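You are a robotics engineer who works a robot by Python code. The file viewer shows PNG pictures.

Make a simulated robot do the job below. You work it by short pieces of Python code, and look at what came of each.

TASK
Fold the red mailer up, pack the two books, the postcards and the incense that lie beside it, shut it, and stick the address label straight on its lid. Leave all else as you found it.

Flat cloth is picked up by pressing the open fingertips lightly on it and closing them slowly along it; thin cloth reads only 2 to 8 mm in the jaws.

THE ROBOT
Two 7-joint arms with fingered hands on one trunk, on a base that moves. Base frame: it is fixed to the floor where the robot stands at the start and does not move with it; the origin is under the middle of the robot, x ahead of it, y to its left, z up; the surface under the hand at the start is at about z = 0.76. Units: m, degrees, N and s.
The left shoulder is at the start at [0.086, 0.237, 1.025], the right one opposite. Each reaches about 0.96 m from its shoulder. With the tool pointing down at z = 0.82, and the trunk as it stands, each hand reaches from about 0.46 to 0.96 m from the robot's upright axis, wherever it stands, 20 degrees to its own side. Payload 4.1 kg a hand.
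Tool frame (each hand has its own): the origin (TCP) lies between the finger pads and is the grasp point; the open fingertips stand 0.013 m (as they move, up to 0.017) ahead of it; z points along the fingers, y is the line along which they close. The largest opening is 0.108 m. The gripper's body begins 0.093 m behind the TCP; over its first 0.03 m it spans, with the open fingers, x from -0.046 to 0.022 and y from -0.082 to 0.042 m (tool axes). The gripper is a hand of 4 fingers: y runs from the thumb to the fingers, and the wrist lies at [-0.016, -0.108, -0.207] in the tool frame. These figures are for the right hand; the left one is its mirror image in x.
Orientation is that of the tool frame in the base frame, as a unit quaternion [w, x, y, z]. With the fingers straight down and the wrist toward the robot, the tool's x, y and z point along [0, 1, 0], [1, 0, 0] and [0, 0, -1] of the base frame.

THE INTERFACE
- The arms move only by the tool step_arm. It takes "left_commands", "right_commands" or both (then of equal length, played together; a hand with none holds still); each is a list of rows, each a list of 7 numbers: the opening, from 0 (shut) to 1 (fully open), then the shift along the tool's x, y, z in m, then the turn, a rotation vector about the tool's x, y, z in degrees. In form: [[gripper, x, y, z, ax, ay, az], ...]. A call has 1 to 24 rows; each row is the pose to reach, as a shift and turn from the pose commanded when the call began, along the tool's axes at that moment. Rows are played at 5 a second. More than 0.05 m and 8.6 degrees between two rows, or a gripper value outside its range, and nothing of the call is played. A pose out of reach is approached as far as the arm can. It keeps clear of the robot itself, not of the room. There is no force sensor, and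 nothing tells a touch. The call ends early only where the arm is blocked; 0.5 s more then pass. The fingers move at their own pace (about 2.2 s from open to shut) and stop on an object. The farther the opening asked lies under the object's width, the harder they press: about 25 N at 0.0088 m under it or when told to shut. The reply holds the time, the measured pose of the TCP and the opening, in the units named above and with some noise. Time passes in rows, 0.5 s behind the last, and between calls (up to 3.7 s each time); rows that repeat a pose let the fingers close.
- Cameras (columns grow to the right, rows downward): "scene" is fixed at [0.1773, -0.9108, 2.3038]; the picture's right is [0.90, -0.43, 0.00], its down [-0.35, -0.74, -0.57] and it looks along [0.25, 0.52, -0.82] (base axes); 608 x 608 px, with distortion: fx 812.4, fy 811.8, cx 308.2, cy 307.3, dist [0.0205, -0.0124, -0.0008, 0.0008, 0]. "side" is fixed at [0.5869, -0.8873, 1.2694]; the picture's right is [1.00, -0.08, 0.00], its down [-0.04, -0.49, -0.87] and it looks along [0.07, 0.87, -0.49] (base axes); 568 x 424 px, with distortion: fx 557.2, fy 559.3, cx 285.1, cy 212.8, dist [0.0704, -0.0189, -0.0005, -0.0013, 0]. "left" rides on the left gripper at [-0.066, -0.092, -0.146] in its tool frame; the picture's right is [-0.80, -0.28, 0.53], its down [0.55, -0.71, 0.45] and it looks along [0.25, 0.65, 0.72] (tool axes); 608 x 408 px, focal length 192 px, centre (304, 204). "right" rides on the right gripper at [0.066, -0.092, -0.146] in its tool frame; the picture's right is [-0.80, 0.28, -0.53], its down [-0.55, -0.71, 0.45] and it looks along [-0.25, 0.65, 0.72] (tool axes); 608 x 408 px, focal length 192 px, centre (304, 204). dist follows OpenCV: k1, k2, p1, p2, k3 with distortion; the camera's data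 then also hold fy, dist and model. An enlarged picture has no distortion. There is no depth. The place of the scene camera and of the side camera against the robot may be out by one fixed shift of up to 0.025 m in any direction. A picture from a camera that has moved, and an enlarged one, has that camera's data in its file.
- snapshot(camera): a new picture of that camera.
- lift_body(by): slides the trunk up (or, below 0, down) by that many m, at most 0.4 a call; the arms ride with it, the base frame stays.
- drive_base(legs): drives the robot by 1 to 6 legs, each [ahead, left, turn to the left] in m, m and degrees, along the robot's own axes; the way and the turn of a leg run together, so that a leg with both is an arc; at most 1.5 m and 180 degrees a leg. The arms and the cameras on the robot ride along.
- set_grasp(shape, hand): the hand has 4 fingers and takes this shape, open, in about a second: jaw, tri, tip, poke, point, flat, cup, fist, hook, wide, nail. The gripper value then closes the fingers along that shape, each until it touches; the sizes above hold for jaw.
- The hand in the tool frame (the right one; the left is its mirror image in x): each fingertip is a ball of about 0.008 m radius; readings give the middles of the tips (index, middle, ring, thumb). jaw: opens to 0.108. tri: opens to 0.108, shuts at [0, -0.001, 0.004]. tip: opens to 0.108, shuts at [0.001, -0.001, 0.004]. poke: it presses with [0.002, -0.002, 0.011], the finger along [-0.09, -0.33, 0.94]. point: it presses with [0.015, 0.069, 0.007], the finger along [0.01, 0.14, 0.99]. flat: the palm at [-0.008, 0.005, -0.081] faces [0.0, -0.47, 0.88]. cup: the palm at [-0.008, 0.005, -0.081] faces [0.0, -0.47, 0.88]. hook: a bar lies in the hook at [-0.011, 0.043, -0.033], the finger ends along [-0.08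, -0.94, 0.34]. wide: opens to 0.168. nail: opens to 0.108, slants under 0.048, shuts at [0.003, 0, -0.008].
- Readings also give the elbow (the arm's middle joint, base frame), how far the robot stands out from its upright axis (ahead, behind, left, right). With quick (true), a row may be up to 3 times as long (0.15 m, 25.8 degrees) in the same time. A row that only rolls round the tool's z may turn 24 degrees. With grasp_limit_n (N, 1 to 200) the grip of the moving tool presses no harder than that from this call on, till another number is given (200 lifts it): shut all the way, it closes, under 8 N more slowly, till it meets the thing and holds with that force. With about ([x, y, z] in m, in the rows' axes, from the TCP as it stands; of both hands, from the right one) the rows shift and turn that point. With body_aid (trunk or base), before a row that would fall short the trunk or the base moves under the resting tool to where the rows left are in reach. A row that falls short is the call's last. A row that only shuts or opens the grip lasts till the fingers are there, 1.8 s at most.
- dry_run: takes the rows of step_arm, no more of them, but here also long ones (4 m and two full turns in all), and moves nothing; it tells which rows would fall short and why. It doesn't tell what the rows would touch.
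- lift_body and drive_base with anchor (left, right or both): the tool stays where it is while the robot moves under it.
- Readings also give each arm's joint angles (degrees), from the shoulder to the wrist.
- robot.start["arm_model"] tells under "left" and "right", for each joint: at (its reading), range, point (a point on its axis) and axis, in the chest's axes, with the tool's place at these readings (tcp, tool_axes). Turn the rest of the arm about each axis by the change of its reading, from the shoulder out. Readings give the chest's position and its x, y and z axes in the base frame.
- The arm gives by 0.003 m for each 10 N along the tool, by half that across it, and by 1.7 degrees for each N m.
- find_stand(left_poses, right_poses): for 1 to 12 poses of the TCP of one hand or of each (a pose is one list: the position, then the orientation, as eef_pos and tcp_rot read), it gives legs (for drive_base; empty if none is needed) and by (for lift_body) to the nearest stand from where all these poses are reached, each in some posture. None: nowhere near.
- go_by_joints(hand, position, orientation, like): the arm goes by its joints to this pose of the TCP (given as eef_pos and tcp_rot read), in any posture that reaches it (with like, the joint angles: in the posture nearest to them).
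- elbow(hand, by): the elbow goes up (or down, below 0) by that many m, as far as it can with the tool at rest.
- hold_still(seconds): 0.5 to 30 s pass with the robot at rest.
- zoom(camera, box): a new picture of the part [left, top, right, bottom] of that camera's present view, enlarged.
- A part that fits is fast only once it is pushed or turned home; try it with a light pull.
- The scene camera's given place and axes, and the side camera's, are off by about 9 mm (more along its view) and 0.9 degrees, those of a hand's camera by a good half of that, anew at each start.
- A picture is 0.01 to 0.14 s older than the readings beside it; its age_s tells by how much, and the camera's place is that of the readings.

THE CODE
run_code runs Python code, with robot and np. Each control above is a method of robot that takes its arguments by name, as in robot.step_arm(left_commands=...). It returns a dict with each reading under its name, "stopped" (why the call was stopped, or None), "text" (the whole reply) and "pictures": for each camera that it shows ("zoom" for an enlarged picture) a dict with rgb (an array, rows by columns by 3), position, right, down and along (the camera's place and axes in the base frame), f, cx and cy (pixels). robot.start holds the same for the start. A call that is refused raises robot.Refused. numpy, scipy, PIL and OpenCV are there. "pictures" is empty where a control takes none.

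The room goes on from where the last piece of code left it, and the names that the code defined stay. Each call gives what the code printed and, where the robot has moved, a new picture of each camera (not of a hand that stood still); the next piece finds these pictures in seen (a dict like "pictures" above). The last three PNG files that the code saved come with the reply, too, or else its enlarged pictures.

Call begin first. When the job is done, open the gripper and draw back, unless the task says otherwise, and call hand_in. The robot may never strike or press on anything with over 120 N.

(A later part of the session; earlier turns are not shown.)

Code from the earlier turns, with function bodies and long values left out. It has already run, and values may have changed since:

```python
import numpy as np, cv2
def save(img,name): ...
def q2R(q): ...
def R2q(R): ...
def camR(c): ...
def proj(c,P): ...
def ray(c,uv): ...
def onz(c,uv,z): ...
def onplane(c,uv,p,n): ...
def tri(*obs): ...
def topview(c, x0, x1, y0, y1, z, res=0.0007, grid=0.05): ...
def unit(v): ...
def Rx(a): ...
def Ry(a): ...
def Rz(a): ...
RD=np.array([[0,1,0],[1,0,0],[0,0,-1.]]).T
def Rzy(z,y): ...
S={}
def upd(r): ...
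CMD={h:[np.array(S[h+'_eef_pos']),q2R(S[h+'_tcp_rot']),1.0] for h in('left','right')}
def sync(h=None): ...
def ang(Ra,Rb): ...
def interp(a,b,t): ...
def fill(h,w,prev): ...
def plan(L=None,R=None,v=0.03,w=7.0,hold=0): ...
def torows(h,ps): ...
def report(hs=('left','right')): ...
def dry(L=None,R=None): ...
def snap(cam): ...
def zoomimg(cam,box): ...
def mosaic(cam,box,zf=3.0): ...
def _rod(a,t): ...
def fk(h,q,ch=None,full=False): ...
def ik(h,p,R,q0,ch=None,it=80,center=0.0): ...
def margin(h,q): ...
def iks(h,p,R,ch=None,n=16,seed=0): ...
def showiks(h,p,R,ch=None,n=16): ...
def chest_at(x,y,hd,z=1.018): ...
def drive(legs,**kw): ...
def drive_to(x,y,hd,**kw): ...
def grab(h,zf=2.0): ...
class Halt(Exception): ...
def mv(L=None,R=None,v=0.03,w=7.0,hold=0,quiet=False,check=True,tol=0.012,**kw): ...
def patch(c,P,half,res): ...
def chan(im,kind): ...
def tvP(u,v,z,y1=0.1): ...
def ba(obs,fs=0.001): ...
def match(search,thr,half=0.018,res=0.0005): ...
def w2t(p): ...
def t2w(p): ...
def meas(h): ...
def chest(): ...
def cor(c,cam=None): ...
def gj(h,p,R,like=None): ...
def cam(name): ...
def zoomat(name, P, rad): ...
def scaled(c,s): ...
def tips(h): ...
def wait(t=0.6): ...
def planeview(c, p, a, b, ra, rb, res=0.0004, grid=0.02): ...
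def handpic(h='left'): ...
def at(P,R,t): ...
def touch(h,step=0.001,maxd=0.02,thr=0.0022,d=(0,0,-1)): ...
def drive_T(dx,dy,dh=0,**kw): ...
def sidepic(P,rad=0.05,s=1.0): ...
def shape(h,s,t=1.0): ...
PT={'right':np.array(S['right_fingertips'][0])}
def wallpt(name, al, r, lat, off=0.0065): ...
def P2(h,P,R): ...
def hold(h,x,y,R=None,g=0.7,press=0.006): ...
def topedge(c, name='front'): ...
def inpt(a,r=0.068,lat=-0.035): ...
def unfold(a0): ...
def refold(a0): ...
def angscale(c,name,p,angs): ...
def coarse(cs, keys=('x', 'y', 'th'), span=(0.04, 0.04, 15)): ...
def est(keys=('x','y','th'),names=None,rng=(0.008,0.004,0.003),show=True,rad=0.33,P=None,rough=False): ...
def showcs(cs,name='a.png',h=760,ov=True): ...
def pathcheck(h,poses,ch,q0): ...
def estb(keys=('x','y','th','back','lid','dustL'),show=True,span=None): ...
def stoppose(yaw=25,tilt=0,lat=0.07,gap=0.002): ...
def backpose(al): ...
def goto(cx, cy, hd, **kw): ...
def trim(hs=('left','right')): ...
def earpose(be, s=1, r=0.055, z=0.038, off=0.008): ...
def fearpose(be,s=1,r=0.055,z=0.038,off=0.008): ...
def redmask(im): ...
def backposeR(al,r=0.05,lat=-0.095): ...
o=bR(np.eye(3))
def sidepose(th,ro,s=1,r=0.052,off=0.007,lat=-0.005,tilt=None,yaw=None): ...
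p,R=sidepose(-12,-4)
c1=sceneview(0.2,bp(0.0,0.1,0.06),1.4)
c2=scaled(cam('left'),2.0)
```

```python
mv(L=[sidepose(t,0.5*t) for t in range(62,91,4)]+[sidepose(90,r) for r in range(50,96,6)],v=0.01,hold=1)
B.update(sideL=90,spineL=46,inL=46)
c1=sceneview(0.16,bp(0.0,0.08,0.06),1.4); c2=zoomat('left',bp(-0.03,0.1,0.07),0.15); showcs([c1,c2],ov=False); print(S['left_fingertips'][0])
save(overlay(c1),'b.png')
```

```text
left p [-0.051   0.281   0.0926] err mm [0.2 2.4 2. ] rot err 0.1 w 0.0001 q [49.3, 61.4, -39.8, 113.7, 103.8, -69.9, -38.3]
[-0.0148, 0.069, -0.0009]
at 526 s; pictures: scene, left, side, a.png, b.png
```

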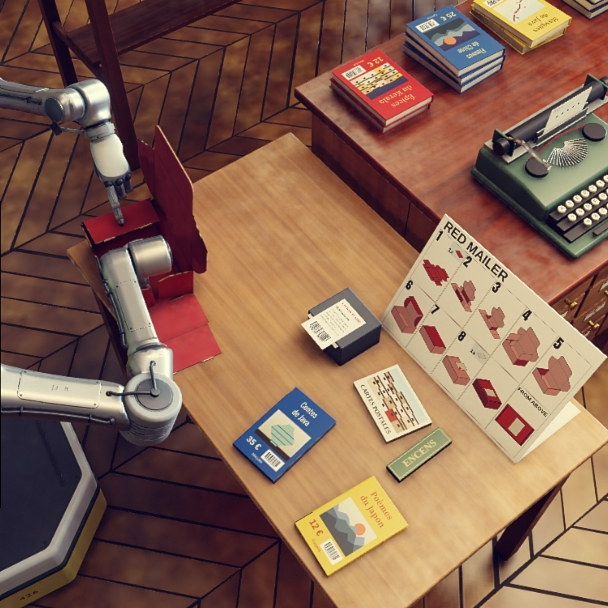

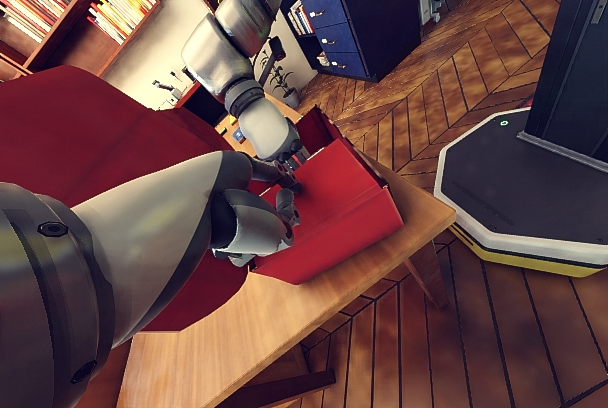

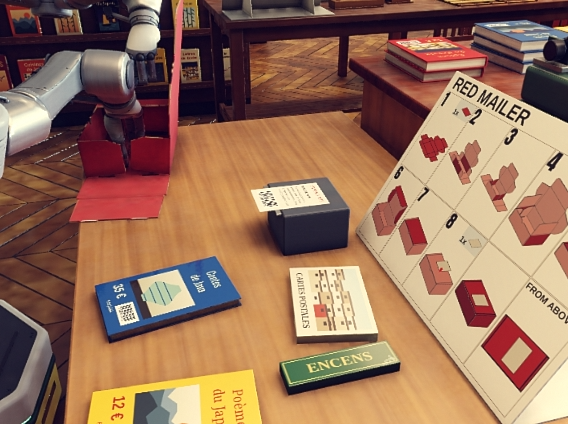

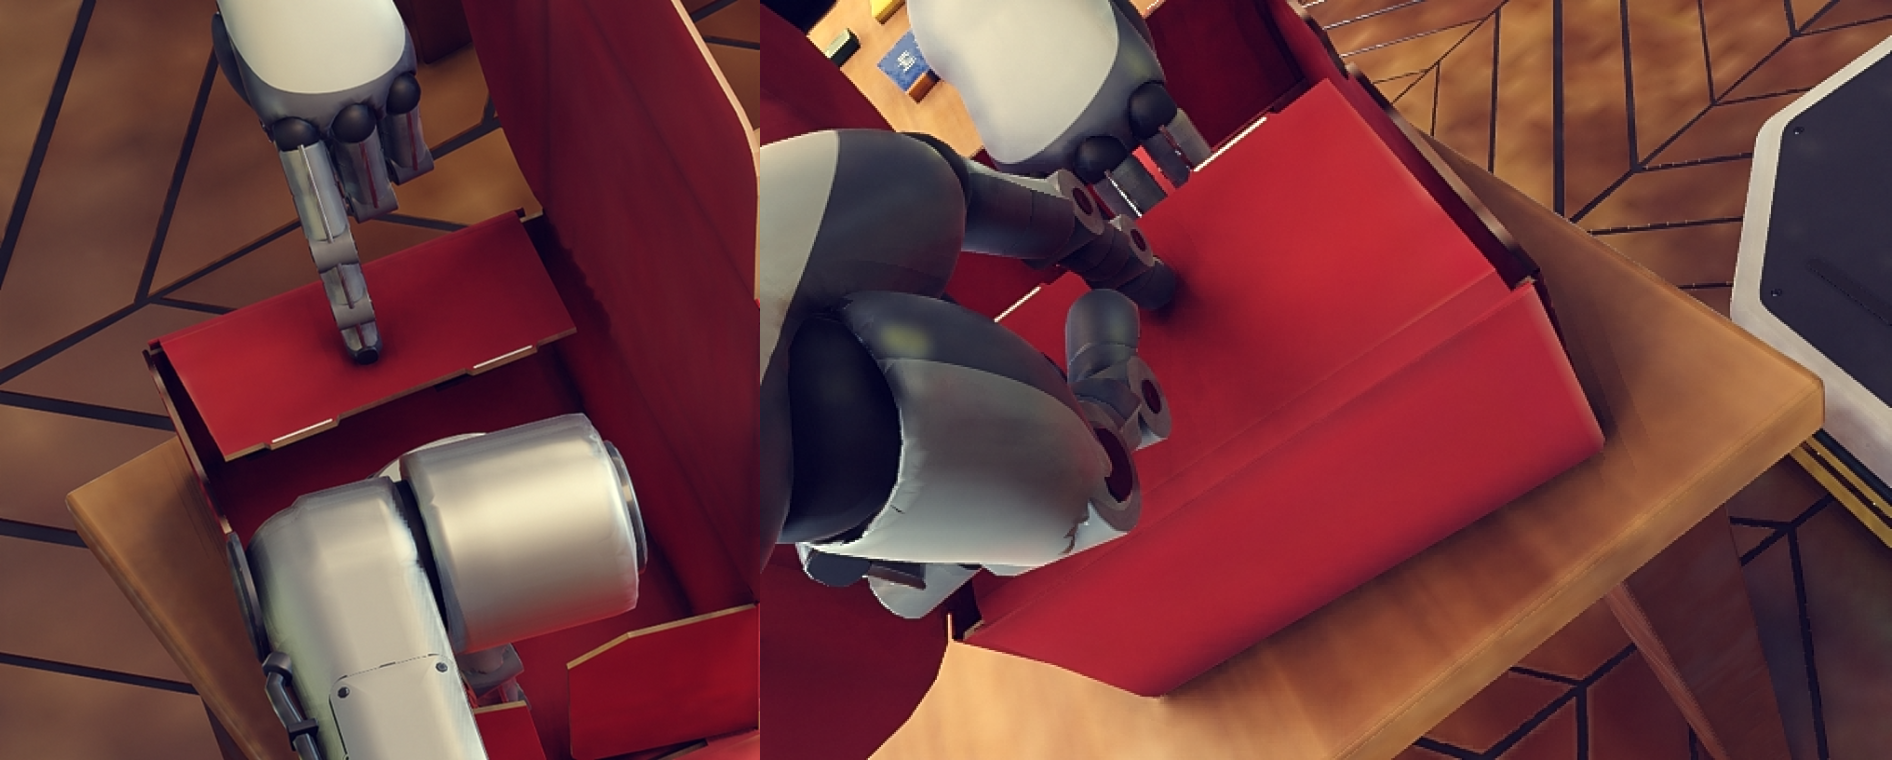

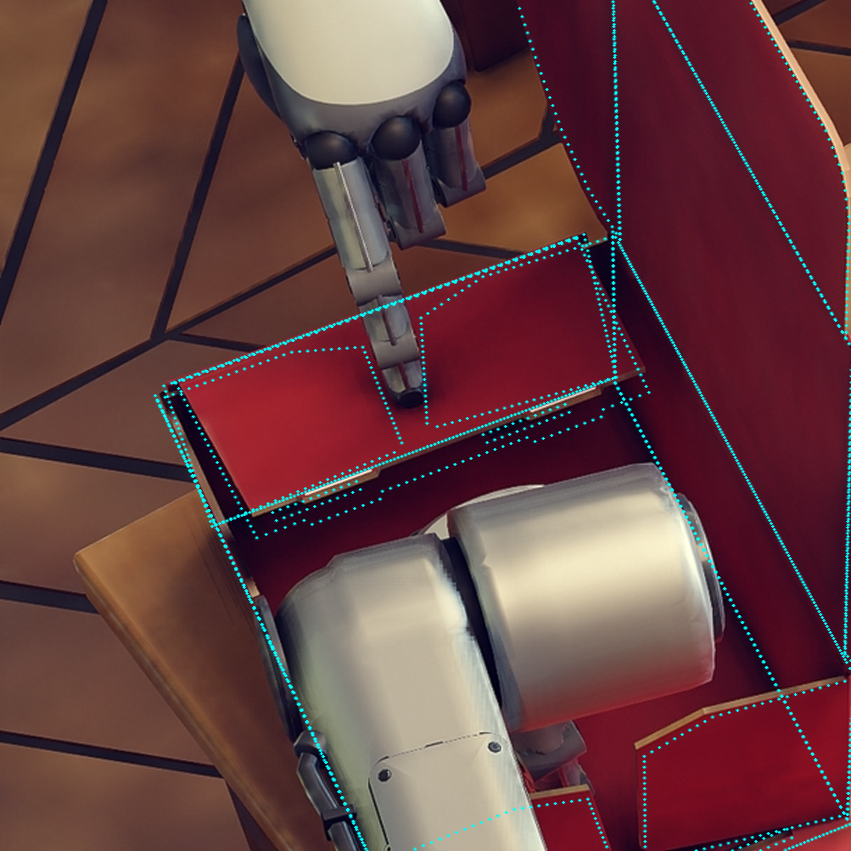

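```python
mv(L=[sidepose(90,r,r=0.05) for r in range(98,129,6)],v=0.008,hold=1)
B.update(sideL=90,spineL=62,inL=62)
c1=sceneview(0.16,bp(0.0,0.08,0.06),1.4); c2=zoomat('left',bp(-0.03,0.1,0.07),0.15); showcs([c1,c2],ov=False); print(S['left_fingertips'][0])
save(np.hstack([overlay(c1,names=['sideL','spineL','inL','base'])[:600],overlay(scaled(c2,600/408),names=['sideL','spineL','inL'])[:600]]),'b.png')
```

```text
left p [-0.0516  0.2825  0.0911] err mm [-0.8  1.7  3.3] rot err 0.4 w 0.0001 q [61.5, 56.4, -53.0, 117.0, 88.5, -84.5, -22.1]
[-0.0154, 0.0682, -0.0001]
at 528 s; pictures: scene, left, side, a.png, b.png
```

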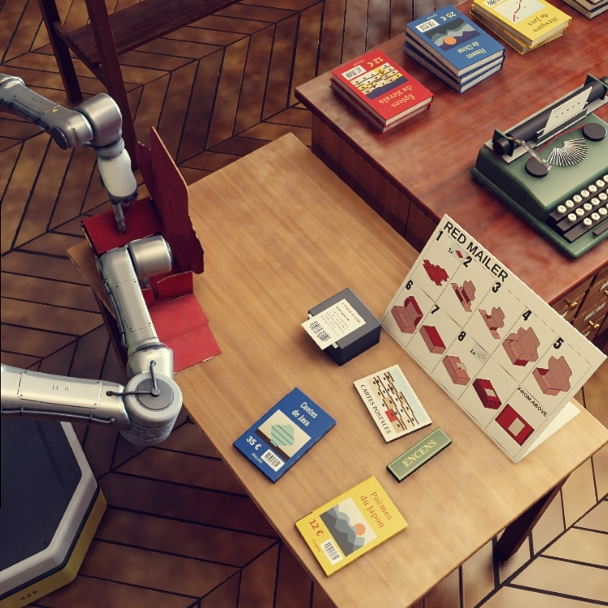

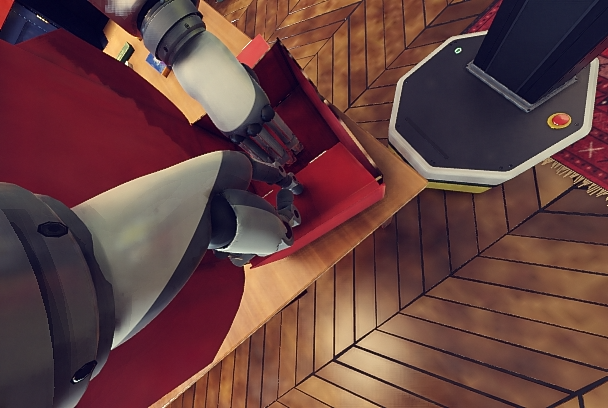

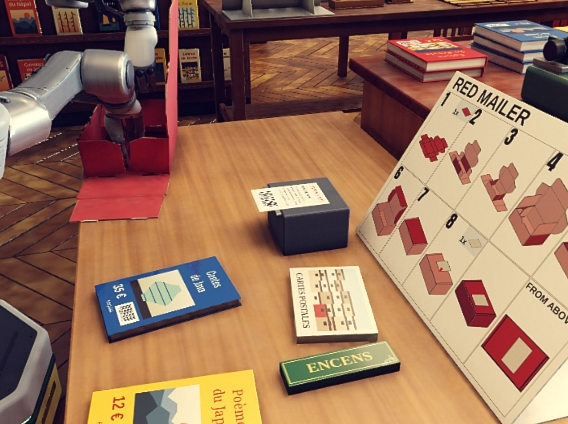

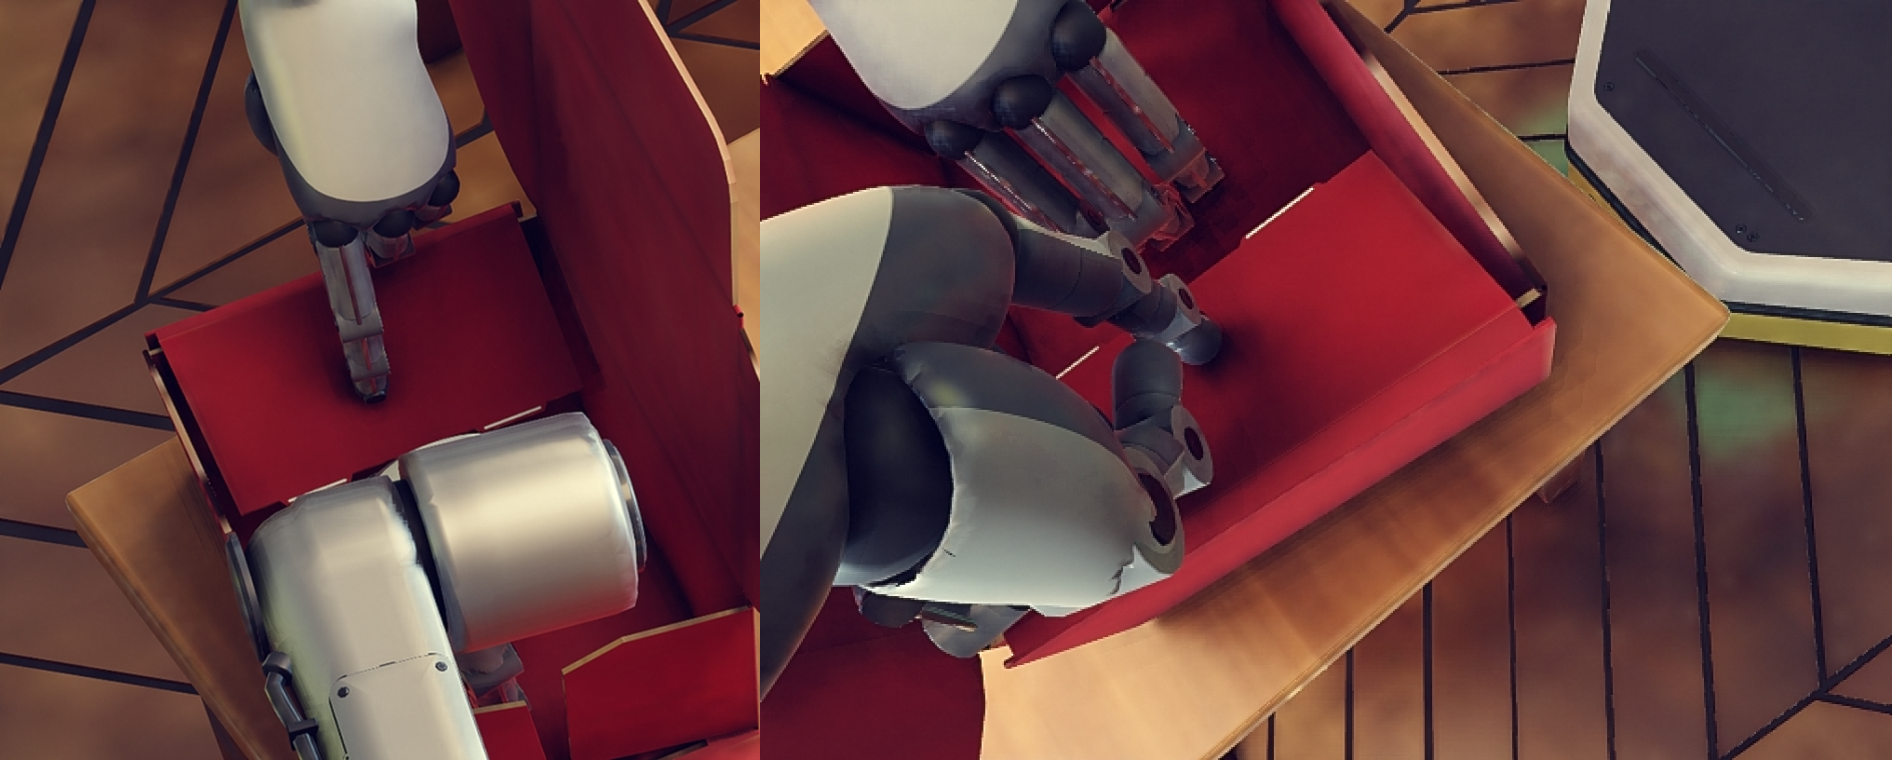

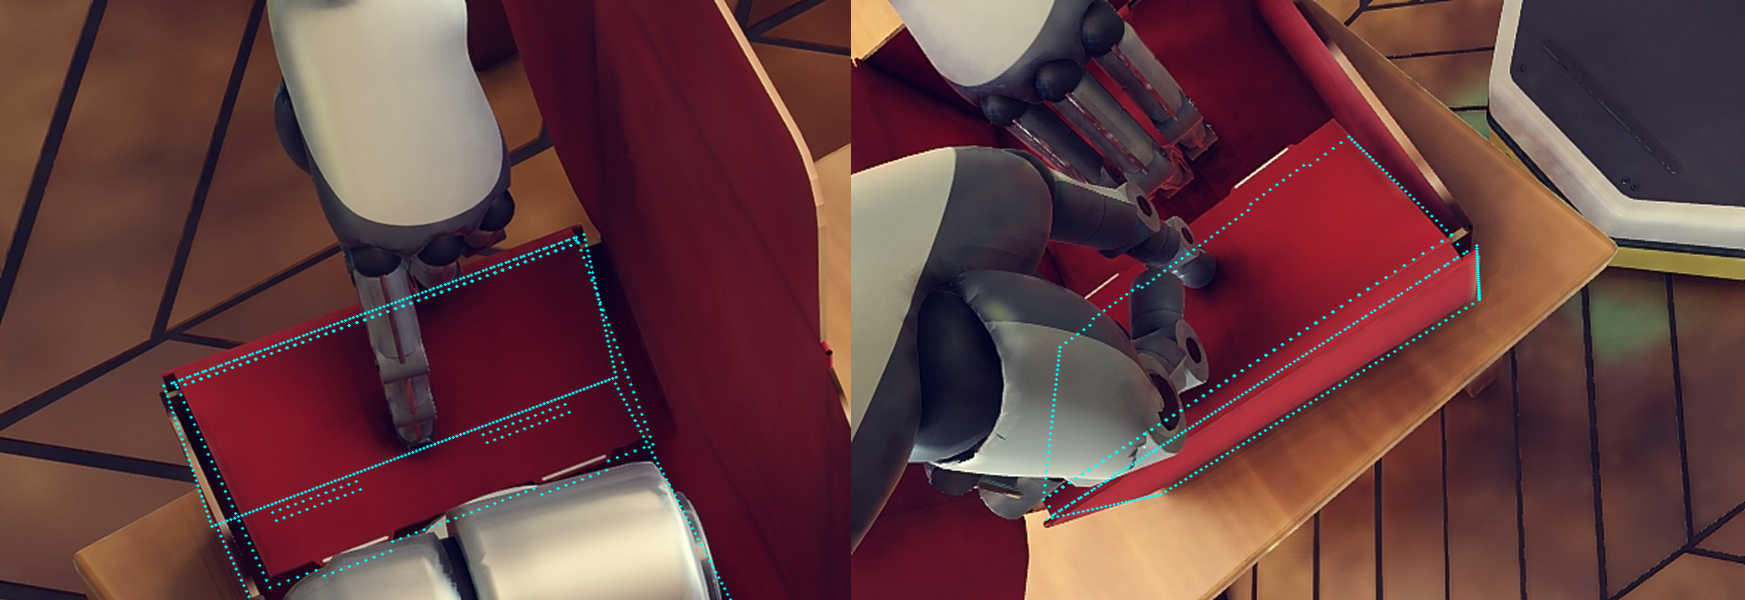

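```python
mv(L=[sidepose(90,r) for r in range(116,70,-8)]+[sidepose(t,r) for t,r in[(85,68),(78,64),(70,60),(62,56),(54,52),(46,48),(38,44)]],v=0.012,hold=1)
mv(L=[(CMD['left'][0]+o@[-0.02,0.05,0.0],)],hold=1,quiet=True)
B.update(sideL=52,spineL=30,inL=30)
c1=sceneview(0.18,bp(0.0,0.12,0.06),1.4); c2=zoomat('left',bp(-0.03,0.15,0.07),0.15); c2=scaled(c2,851/408)
save(np.hstack([overlay(c1,names=['sideL','spineL','inL'])[:851],overlay(c2,names=['sideL','spineL','inL'])[:851]]),'b.png')
```

```text
left p [-0.0323  0.4016  0.0647] err mm [-0.3  1.1  1.4] rot err 0.5 w 0.0001 q [27.1, 59.6, -16.3, 83.2, 141.2, -80.2, -80.7]
at 533 s; pictures: scene, left, side
```

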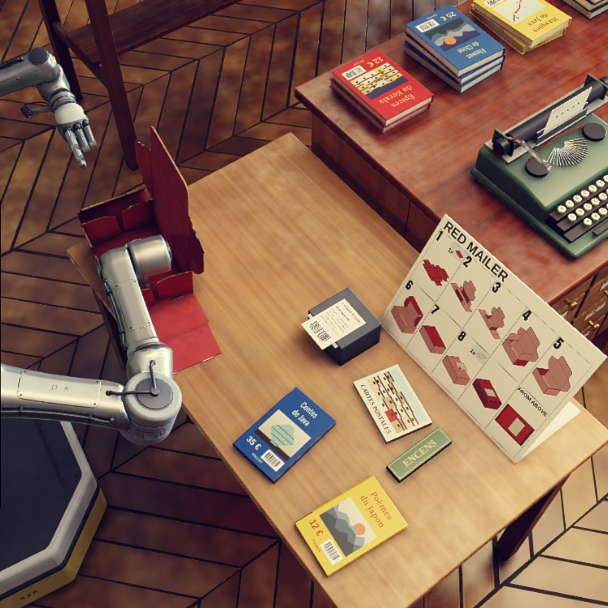

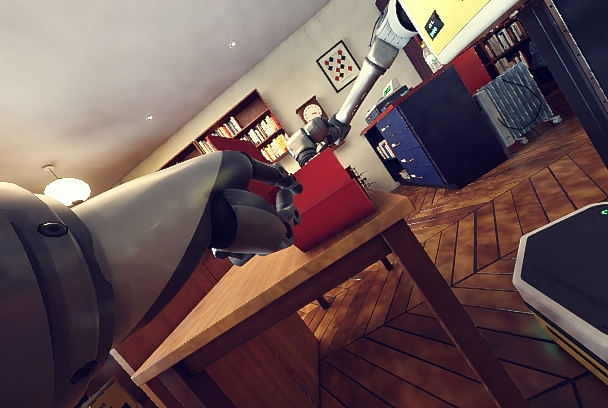

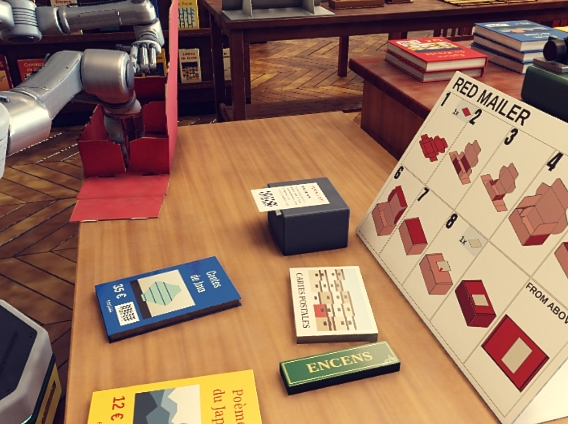

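View /workdir/runs/start0/b.png

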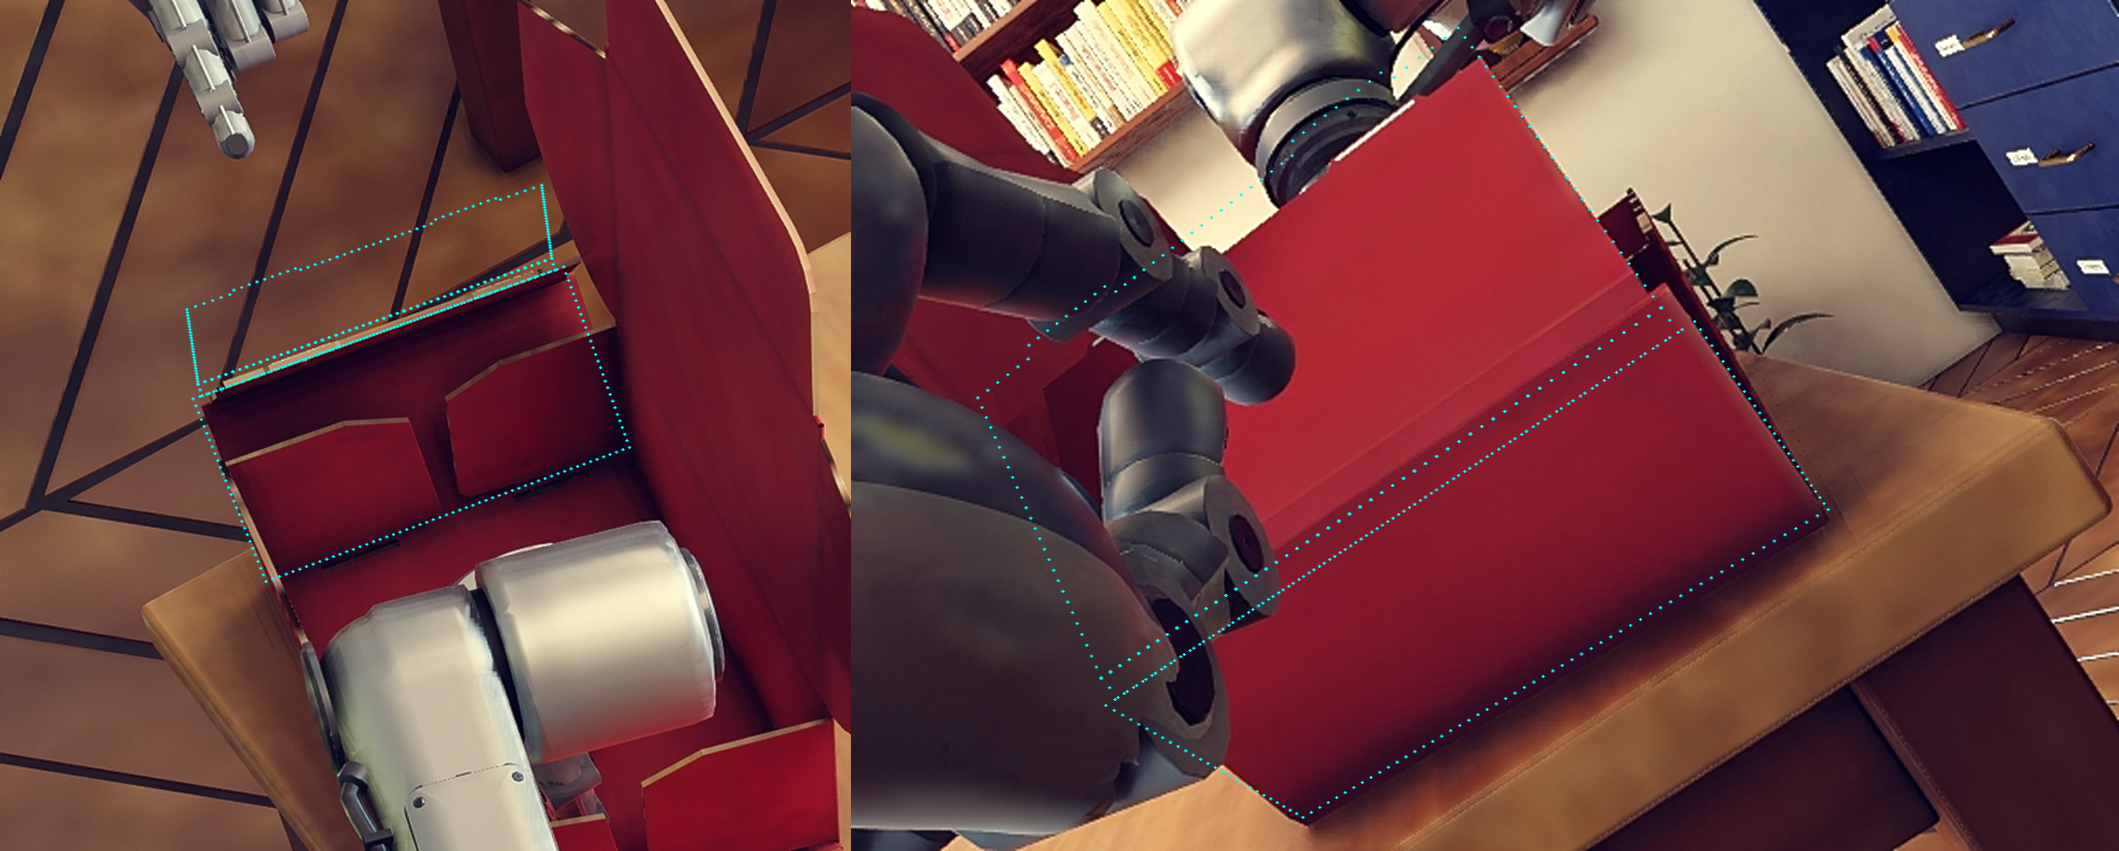

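```python
def jawside(th,ro,s=1,r2=0.056,z1=None,tilt=None,a=None,lat=-0.005,dy=0.0):
    n='L' if s>0 else 'R'
    b=dict(B); b.update(x=0,y=0,th=0); b['side'+n]=th; b['spine'+n]=ro/2; b['in'+n]=ro/2
    F=pp('in'+n,[lat,s*(0.2105+r2),-0.008],b); F[1]*=s
    if tilt is None:
        z1=np.interp(ro,[90,180],[0.045,0.029]) if z1 is None else z1
        T=np.array([lat,0.1295+dy,z1]); d=F-T; a=np.linalg.norm(d)/2; tilt=np.degrees(np.arctan2(d[2],-d[1]))
    t=np.radians(tilt); M=F-a*np.array([0,-np.cos(t),np.sin(t)])
    R=bR(Rz(-s*90)@Ry(-tilt)@RD); g=float(np.clip((a-0.0075)/0.054,0,1))
    return (at(bp(M[0],s*M[1],M[2]),R,[0,0,0.001]),R,g)
for ro in range(95,181,15): p,R,g=jawside(90,ro); print(ro,o.T@(p-bp(0,0)),round(g,2),round(np.degrees(np.arccos(-R[2,2]))))
mv(L=[(CMD['left'][0]+o@[0,0.03,0.03],)],quiet=True)
shape('left','jaw')
p,R,g=jawside(48,58,tilt=42,a=0.0615)
mv(L=[(p+o@[0,0.02,0.01],R,1.0),(p,R,g)])
W=[jawside(t,r,tilt=ti,a=a) for t,r,ti,a in[(56,64,42,0.0615),(64,70,42,0.0615),(72,74,41,0.0615),(80,78,40,0.058),(86,83,38,0.053),(90,88,37,0.048)]]
mv(L=W+[jawside(90,r) for r in range(96,152,9)],v=0.012,hold=2)
print(S['left_fingertips'])
c1=sceneview(0.16,bp(0.0,0.08,0.06),1.4); c2=zoomat('left',bp(-0.03,0.1,0.06),0.13); c3=zoomat('right',bp(-0.03,0.1,0.03),0.1); showcs([c1,c2],ov=False); save(scaled(c3,1.6)['rgb'],'b.png')
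```

```text
95 [-0.005   0.0949  0.0689] 0.65 34
110 [-0.005   0.0951  0.0599] 0.58 27
125 [-0.005   0.0972  0.0513] 0.5 20
140 [-0.005   0.1011  0.0435] 0.4 13
155 [-0.005   0.1065  0.037 ] 0.29 6
170 [-0.005  0.113  0.032] 0.17 1
left jaw None 0.1041 [[-0.0089, 0.0595, 0.0039], [0.0103, 0.0626, 0.0048], [0.0277, 0.0623, -0.0003], [0.0071, -0.0605, 0.0015]]
  left p [-0.0513  0.3689  0.0855] err mm [-0.3  3.4  0.5] rot err 0.4 w 0.1041 q [27.0, 59.9, -16.1, 91.4, 140.0, -77.1, -76.1]
  left p [-0.0726  0.2557  0.0401] err mm [-2.2  0.5  1.1] rot err 0.3 w 0.0647 q [45.3, 60.2, -44.7, 114.7, 102.5, -60.6, -41.6]
[[-0.0084, 0.055, 0.0065], [0.0092, 0.046, 0.0036], [0.0269, 0.0474, 0.0], [0.0005, -0.019, 0.0021]]
at 543 s; pictures: scene, left, side, a.png, b.png
```

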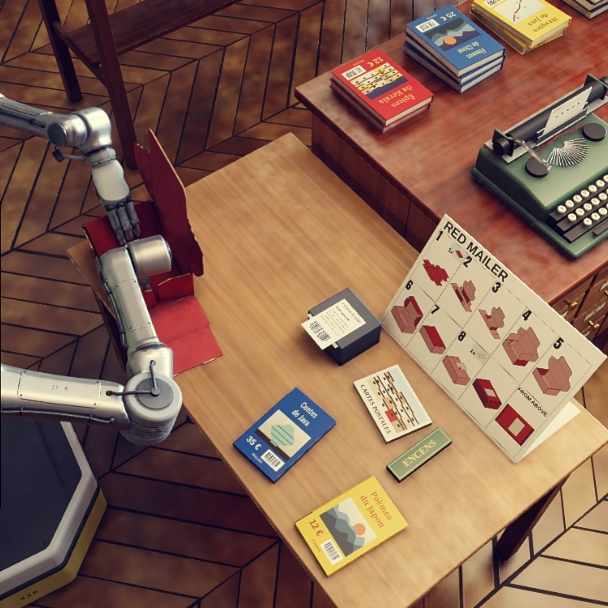

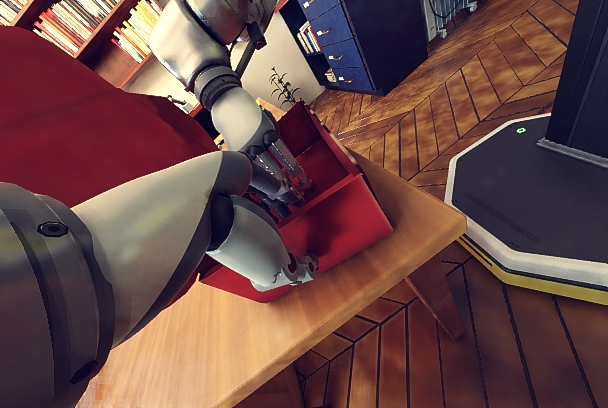

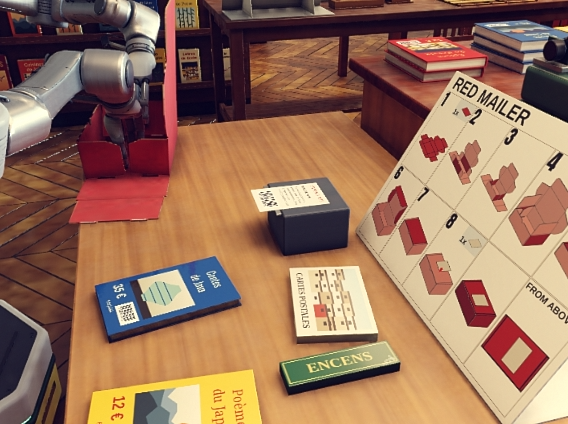

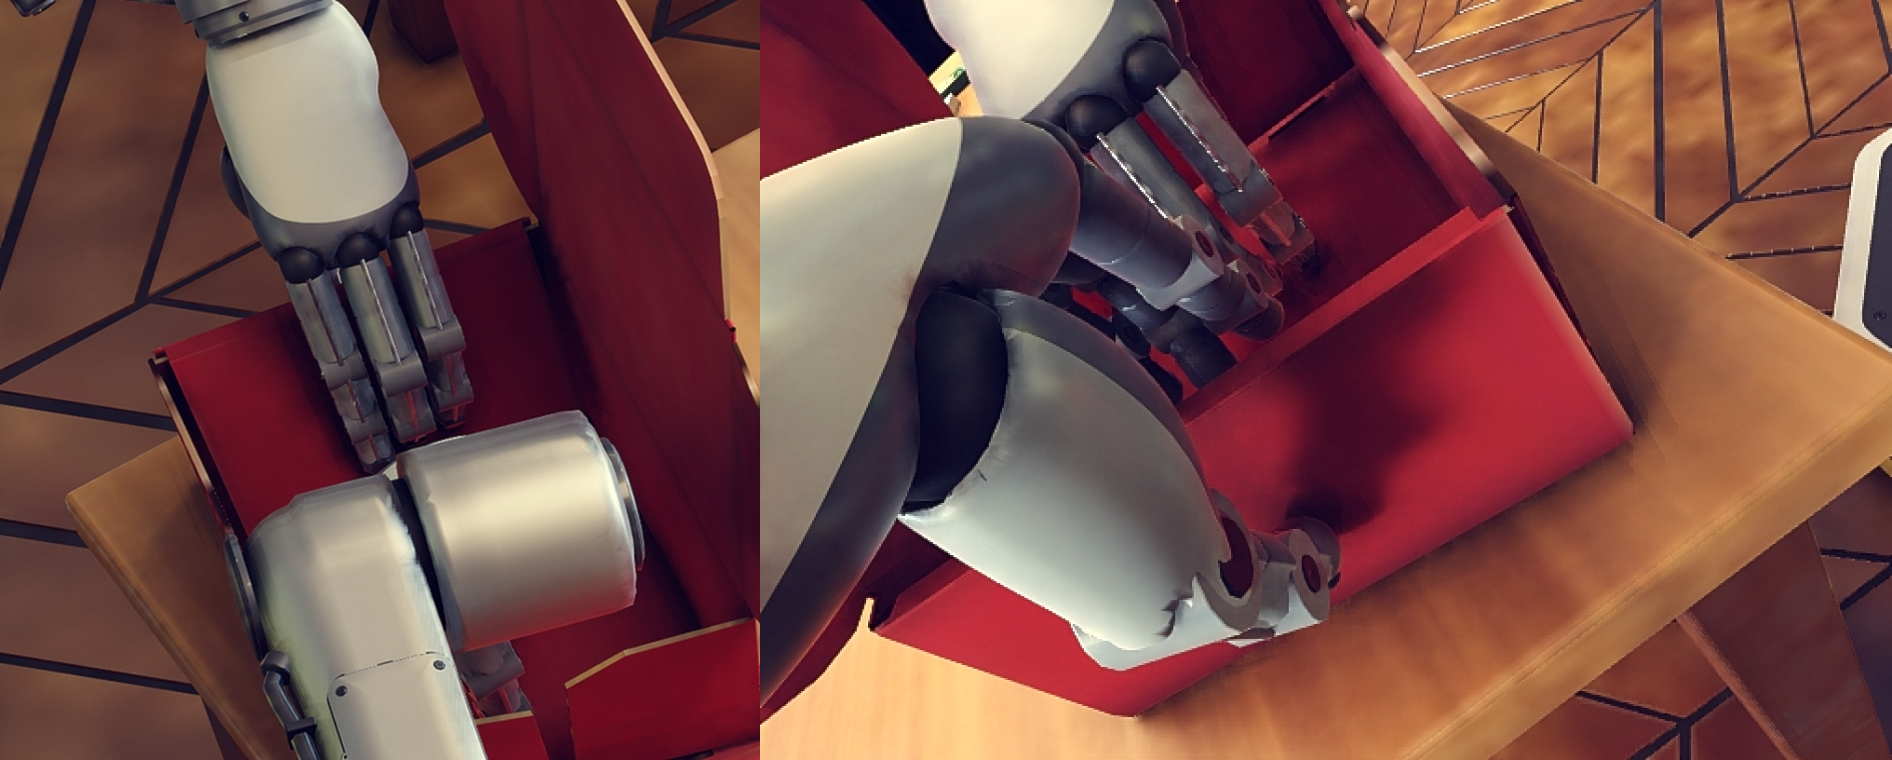

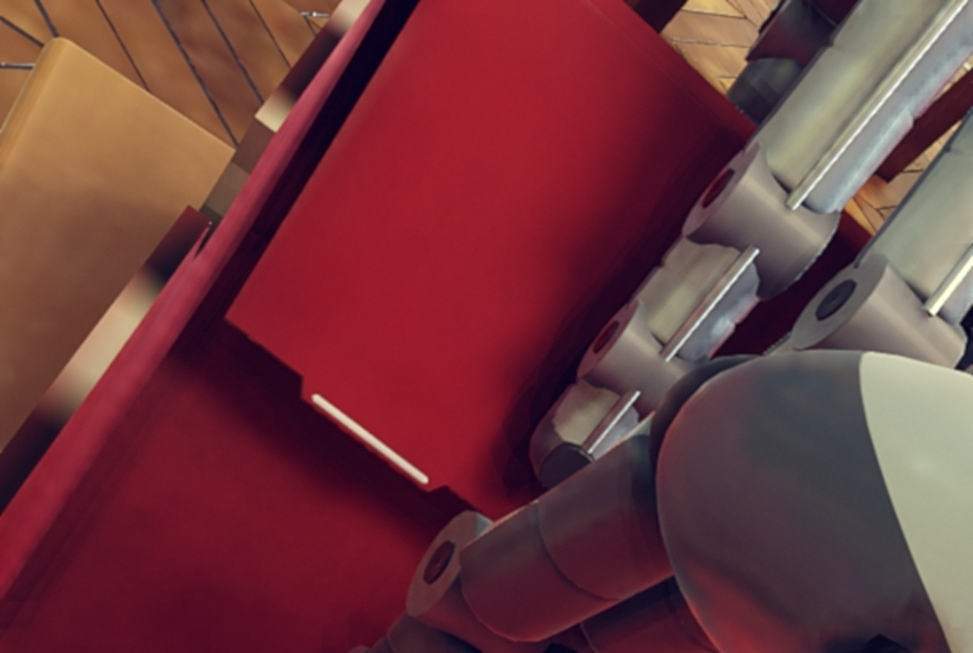

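```python
def tipsB(h): return (tips(h)-bp(0,0))@bR(np.eye(3))
wait(1.0); print(S['left_fingertips'],CMD['left'][2]); print(tipsB('left'))
p,R,g=jawside(90,160)
mv(L=[(p+o@[0,0.003,0],R,0.15)],v=0.005,hold=6); print(S['left_fingertips']); print(tipsB('left'))
c3=zoomat('right',bp(-0.03,0.1,0.03),0.1); c2=zoomat('left',bp(-0.03,0.1,0.06),0.13); showcs([c3,c2],ov=False,h=600)
```

```text
[[-0.0084, 0.055, 0.0065], [0.0092, 0.046, 0.0036], [0.0269, 0.0474, 0.0], [0.0014, -0.0184, 0.0018]] 0.33094534127821595
[[-0.0158  0.0495  0.0418]
 [ 0.0018  0.0588  0.0433]
 [ 0.0195  0.0579  0.047 ]
 [-0.0058  0.1227  0.0356]]
  left p [-0.0696  0.2639  0.0373] err mm [-0.4  1.7  2.2] rot err 0.3 w 0.0648 q [46.6, 60.6, -46.5, 115.6, 99.2, -61.9, -38.8]
[[-0.0084, 0.055, 0.0065], [0.0092, 0.0458, 0.0043], [0.0269, 0.0474, 0.0], [-0.0004, -0.0181, 0.002]]
[[-0.0139  0.0578  0.0351]
 [ 0.0037  0.0672  0.0366]
 [ 0.0213  0.066   0.0411]
 [-0.0061  0.1311  0.0339]]
at 546 s; pictures: scene, left, side, a.png
```

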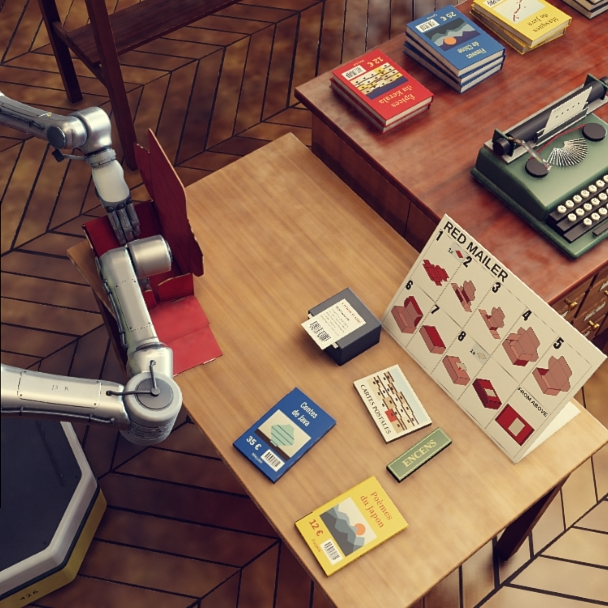

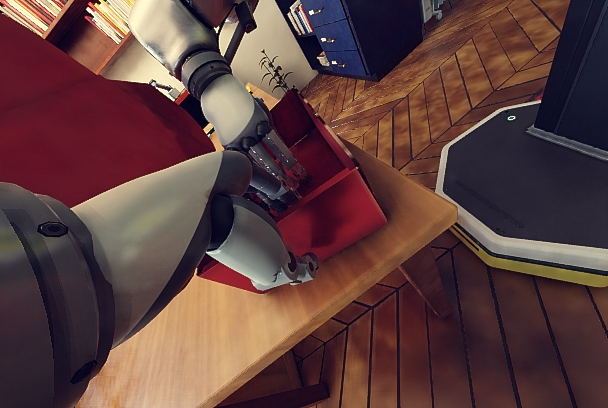

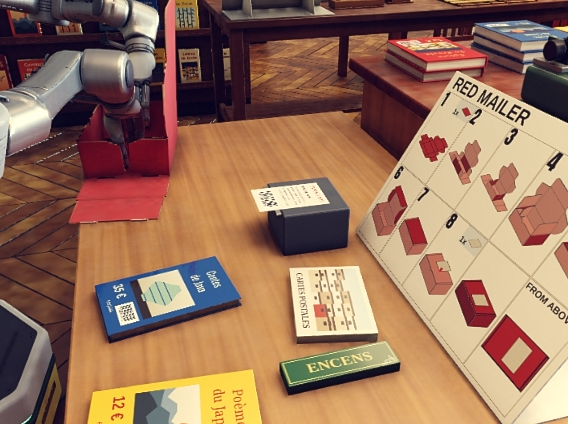

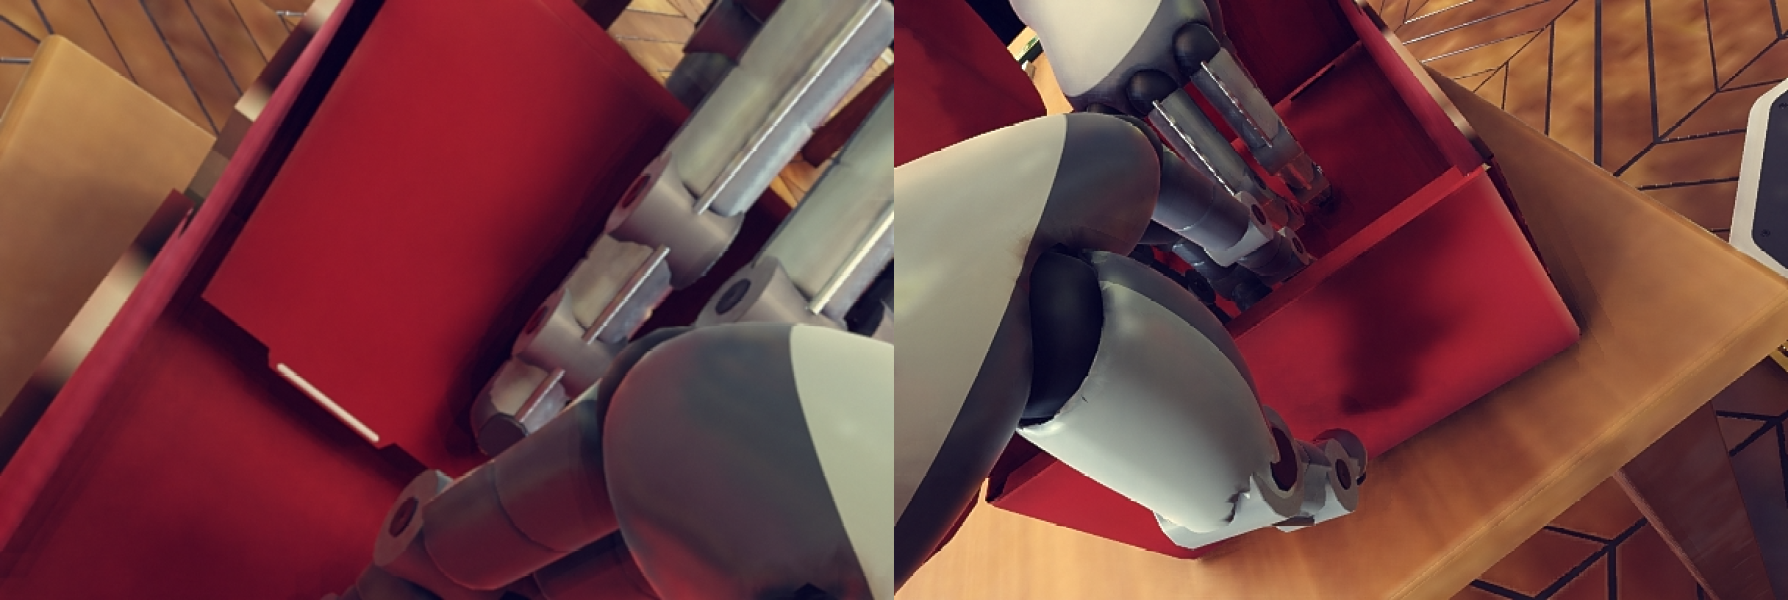

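```python
mv(L=[(None,None,0.0)],hold=6,grasp_limit_n=200); print(S['left_fingertips']); print(tipsB('left'))
c3=zoomat('right',bp(-0.03,0.1,0.03),0.1); c1=sceneview(0.16,bp(0.0,0.08,0.06),1.0); showcs([c3,c1],h=600)
```

```text
left p [-0.0695  0.264   0.0372] err mm [-0.3  1.8  2.1] rot err 0.3 w 0.0652 q [46.6, 60.6, -46.5, 115.6, 99.2, -61.9, -38.8]
[[-0.0084, 0.055, 0.0065], [0.0092, 0.0458, 0.0043], [0.0269, 0.0474, 0.0], [0.001, -0.0175, 0.0017]]
[[-0.0138  0.0579  0.035 ]
 [ 0.0038  0.0673  0.0365]
 [ 0.0215  0.0661  0.041 ]
 [-0.0046  0.1306  0.0341]]
at 555 s; pictures: scene, side, a.png
```

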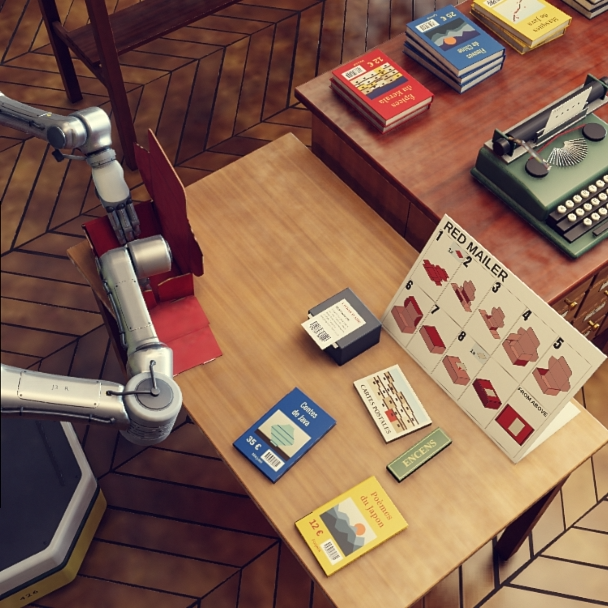

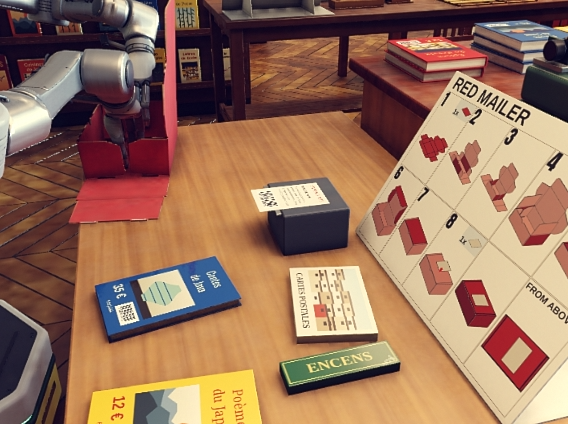

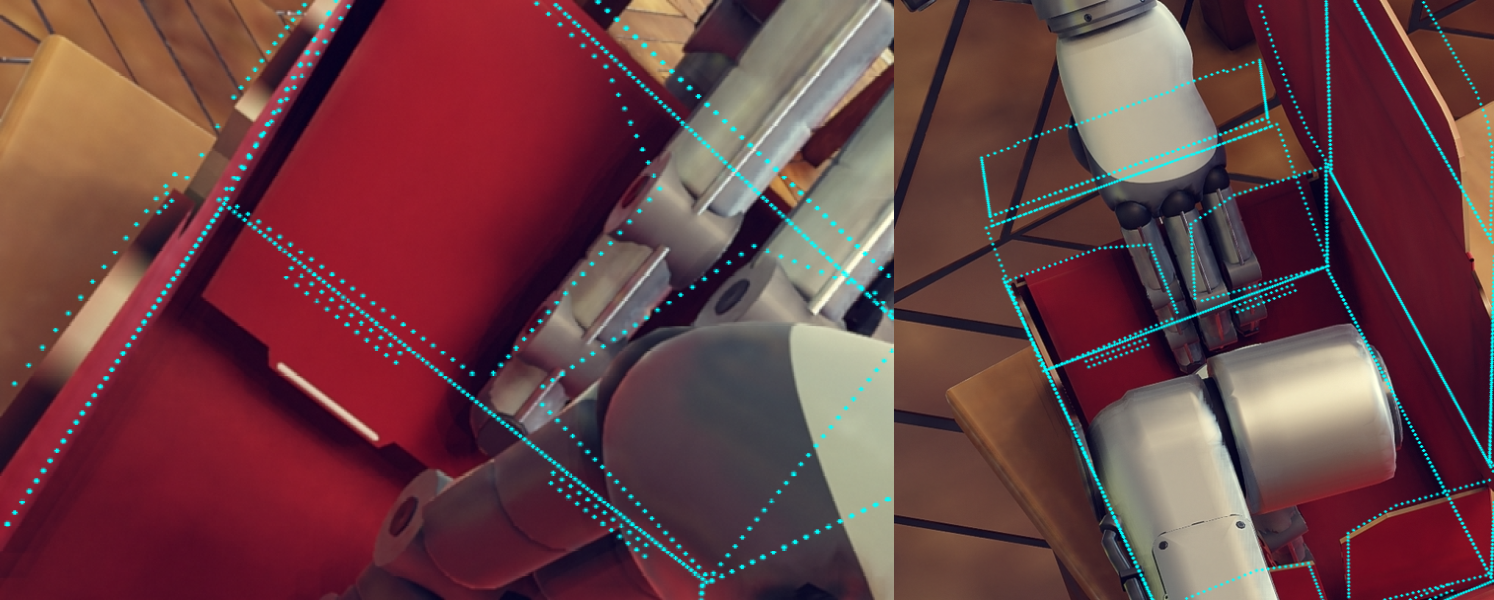

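```python
pl=CMD['left'][0].copy()
mv(L=[(pl+o@[0.033,0,0.0],)],v=0.005,hold=1); print(tipsB('left'))
mv(R=[(bp(-0.015,-0.045,0.007),),(bp(-0.055,-0.02,0.007),)],v=0.006,hold=1); print(tipsB('right'))
THB=np.array(S['right_fingertips'][3])
def pushpose(yt,tilt,s=1,x=-0.052,press=0.003):
    # the thumb tip stands on the base at yt; s=+1: right hand pushing to the left
    R=bR(Rz(s*90)@Ry(-tilt)@RD); return (at(bp(x,s*yt,0.0075-press),R,THB),R)
yt=tipsB('right')[3,1]; print(yt)
mv(R=[pushpose(yt+0.01,10),pushpose(yt+0.025,20),pushpose(yt+0.04,30)],v=0.006,w=4,hold=1); print(tipsB('right'))
c3=zoomat('right',bp(-0.04,0.08,0.03),0.1); c1=sceneview(0.16,bp(0.0,0.05,0.06),1.0); showcs([c3,c1],h=700,ov=False)
```

```text
left p [-0.0379  0.2562  0.0365] err mm [-1.2 -0.2  1.4] rot err 0.3 w 0.0652 q [49.3, 57.3, -46.6, 108.7, 100.5, -64.3, -42.0]
[[0.0186 0.0558 0.0343]
 [0.0362 0.0652 0.0358]
 [0.0539 0.064  0.0403]
 [0.027  0.129  0.0327]]
  right p [-0.1389  0.1395  0.0102] err mm [ 2.5 -1.9  3.2] rot err 0.4 w 0.0487 q [59.4, 39.3, -69.0, 120.9, 66.5, -56.7, 1.9]
[[-0.06    0.0068  0.0068]
 [-0.0424  0.0097  0.006 ]
 [-0.0259  0.0116  0.0102]
 [-0.0487 -0.0562  0.0066]]
-0.0561555036201609
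  right p [-0.1357  0.1715  0.0276] err mm [ 0.7 -1.5  2.5] rot err 0.4 w 0.0487 q [45.6, 41.8, -61.1, 120.5, 75.7, -31.1, -17.8]
[[-0.0637  0.0406  0.0397]
 [-0.0443  0.0405  0.0386]
 [-0.0285  0.0395  0.0439]
 [-0.052  -0.0155  0.0093]]
at 565 s; pictures: scene, right, left, side, a.png
```

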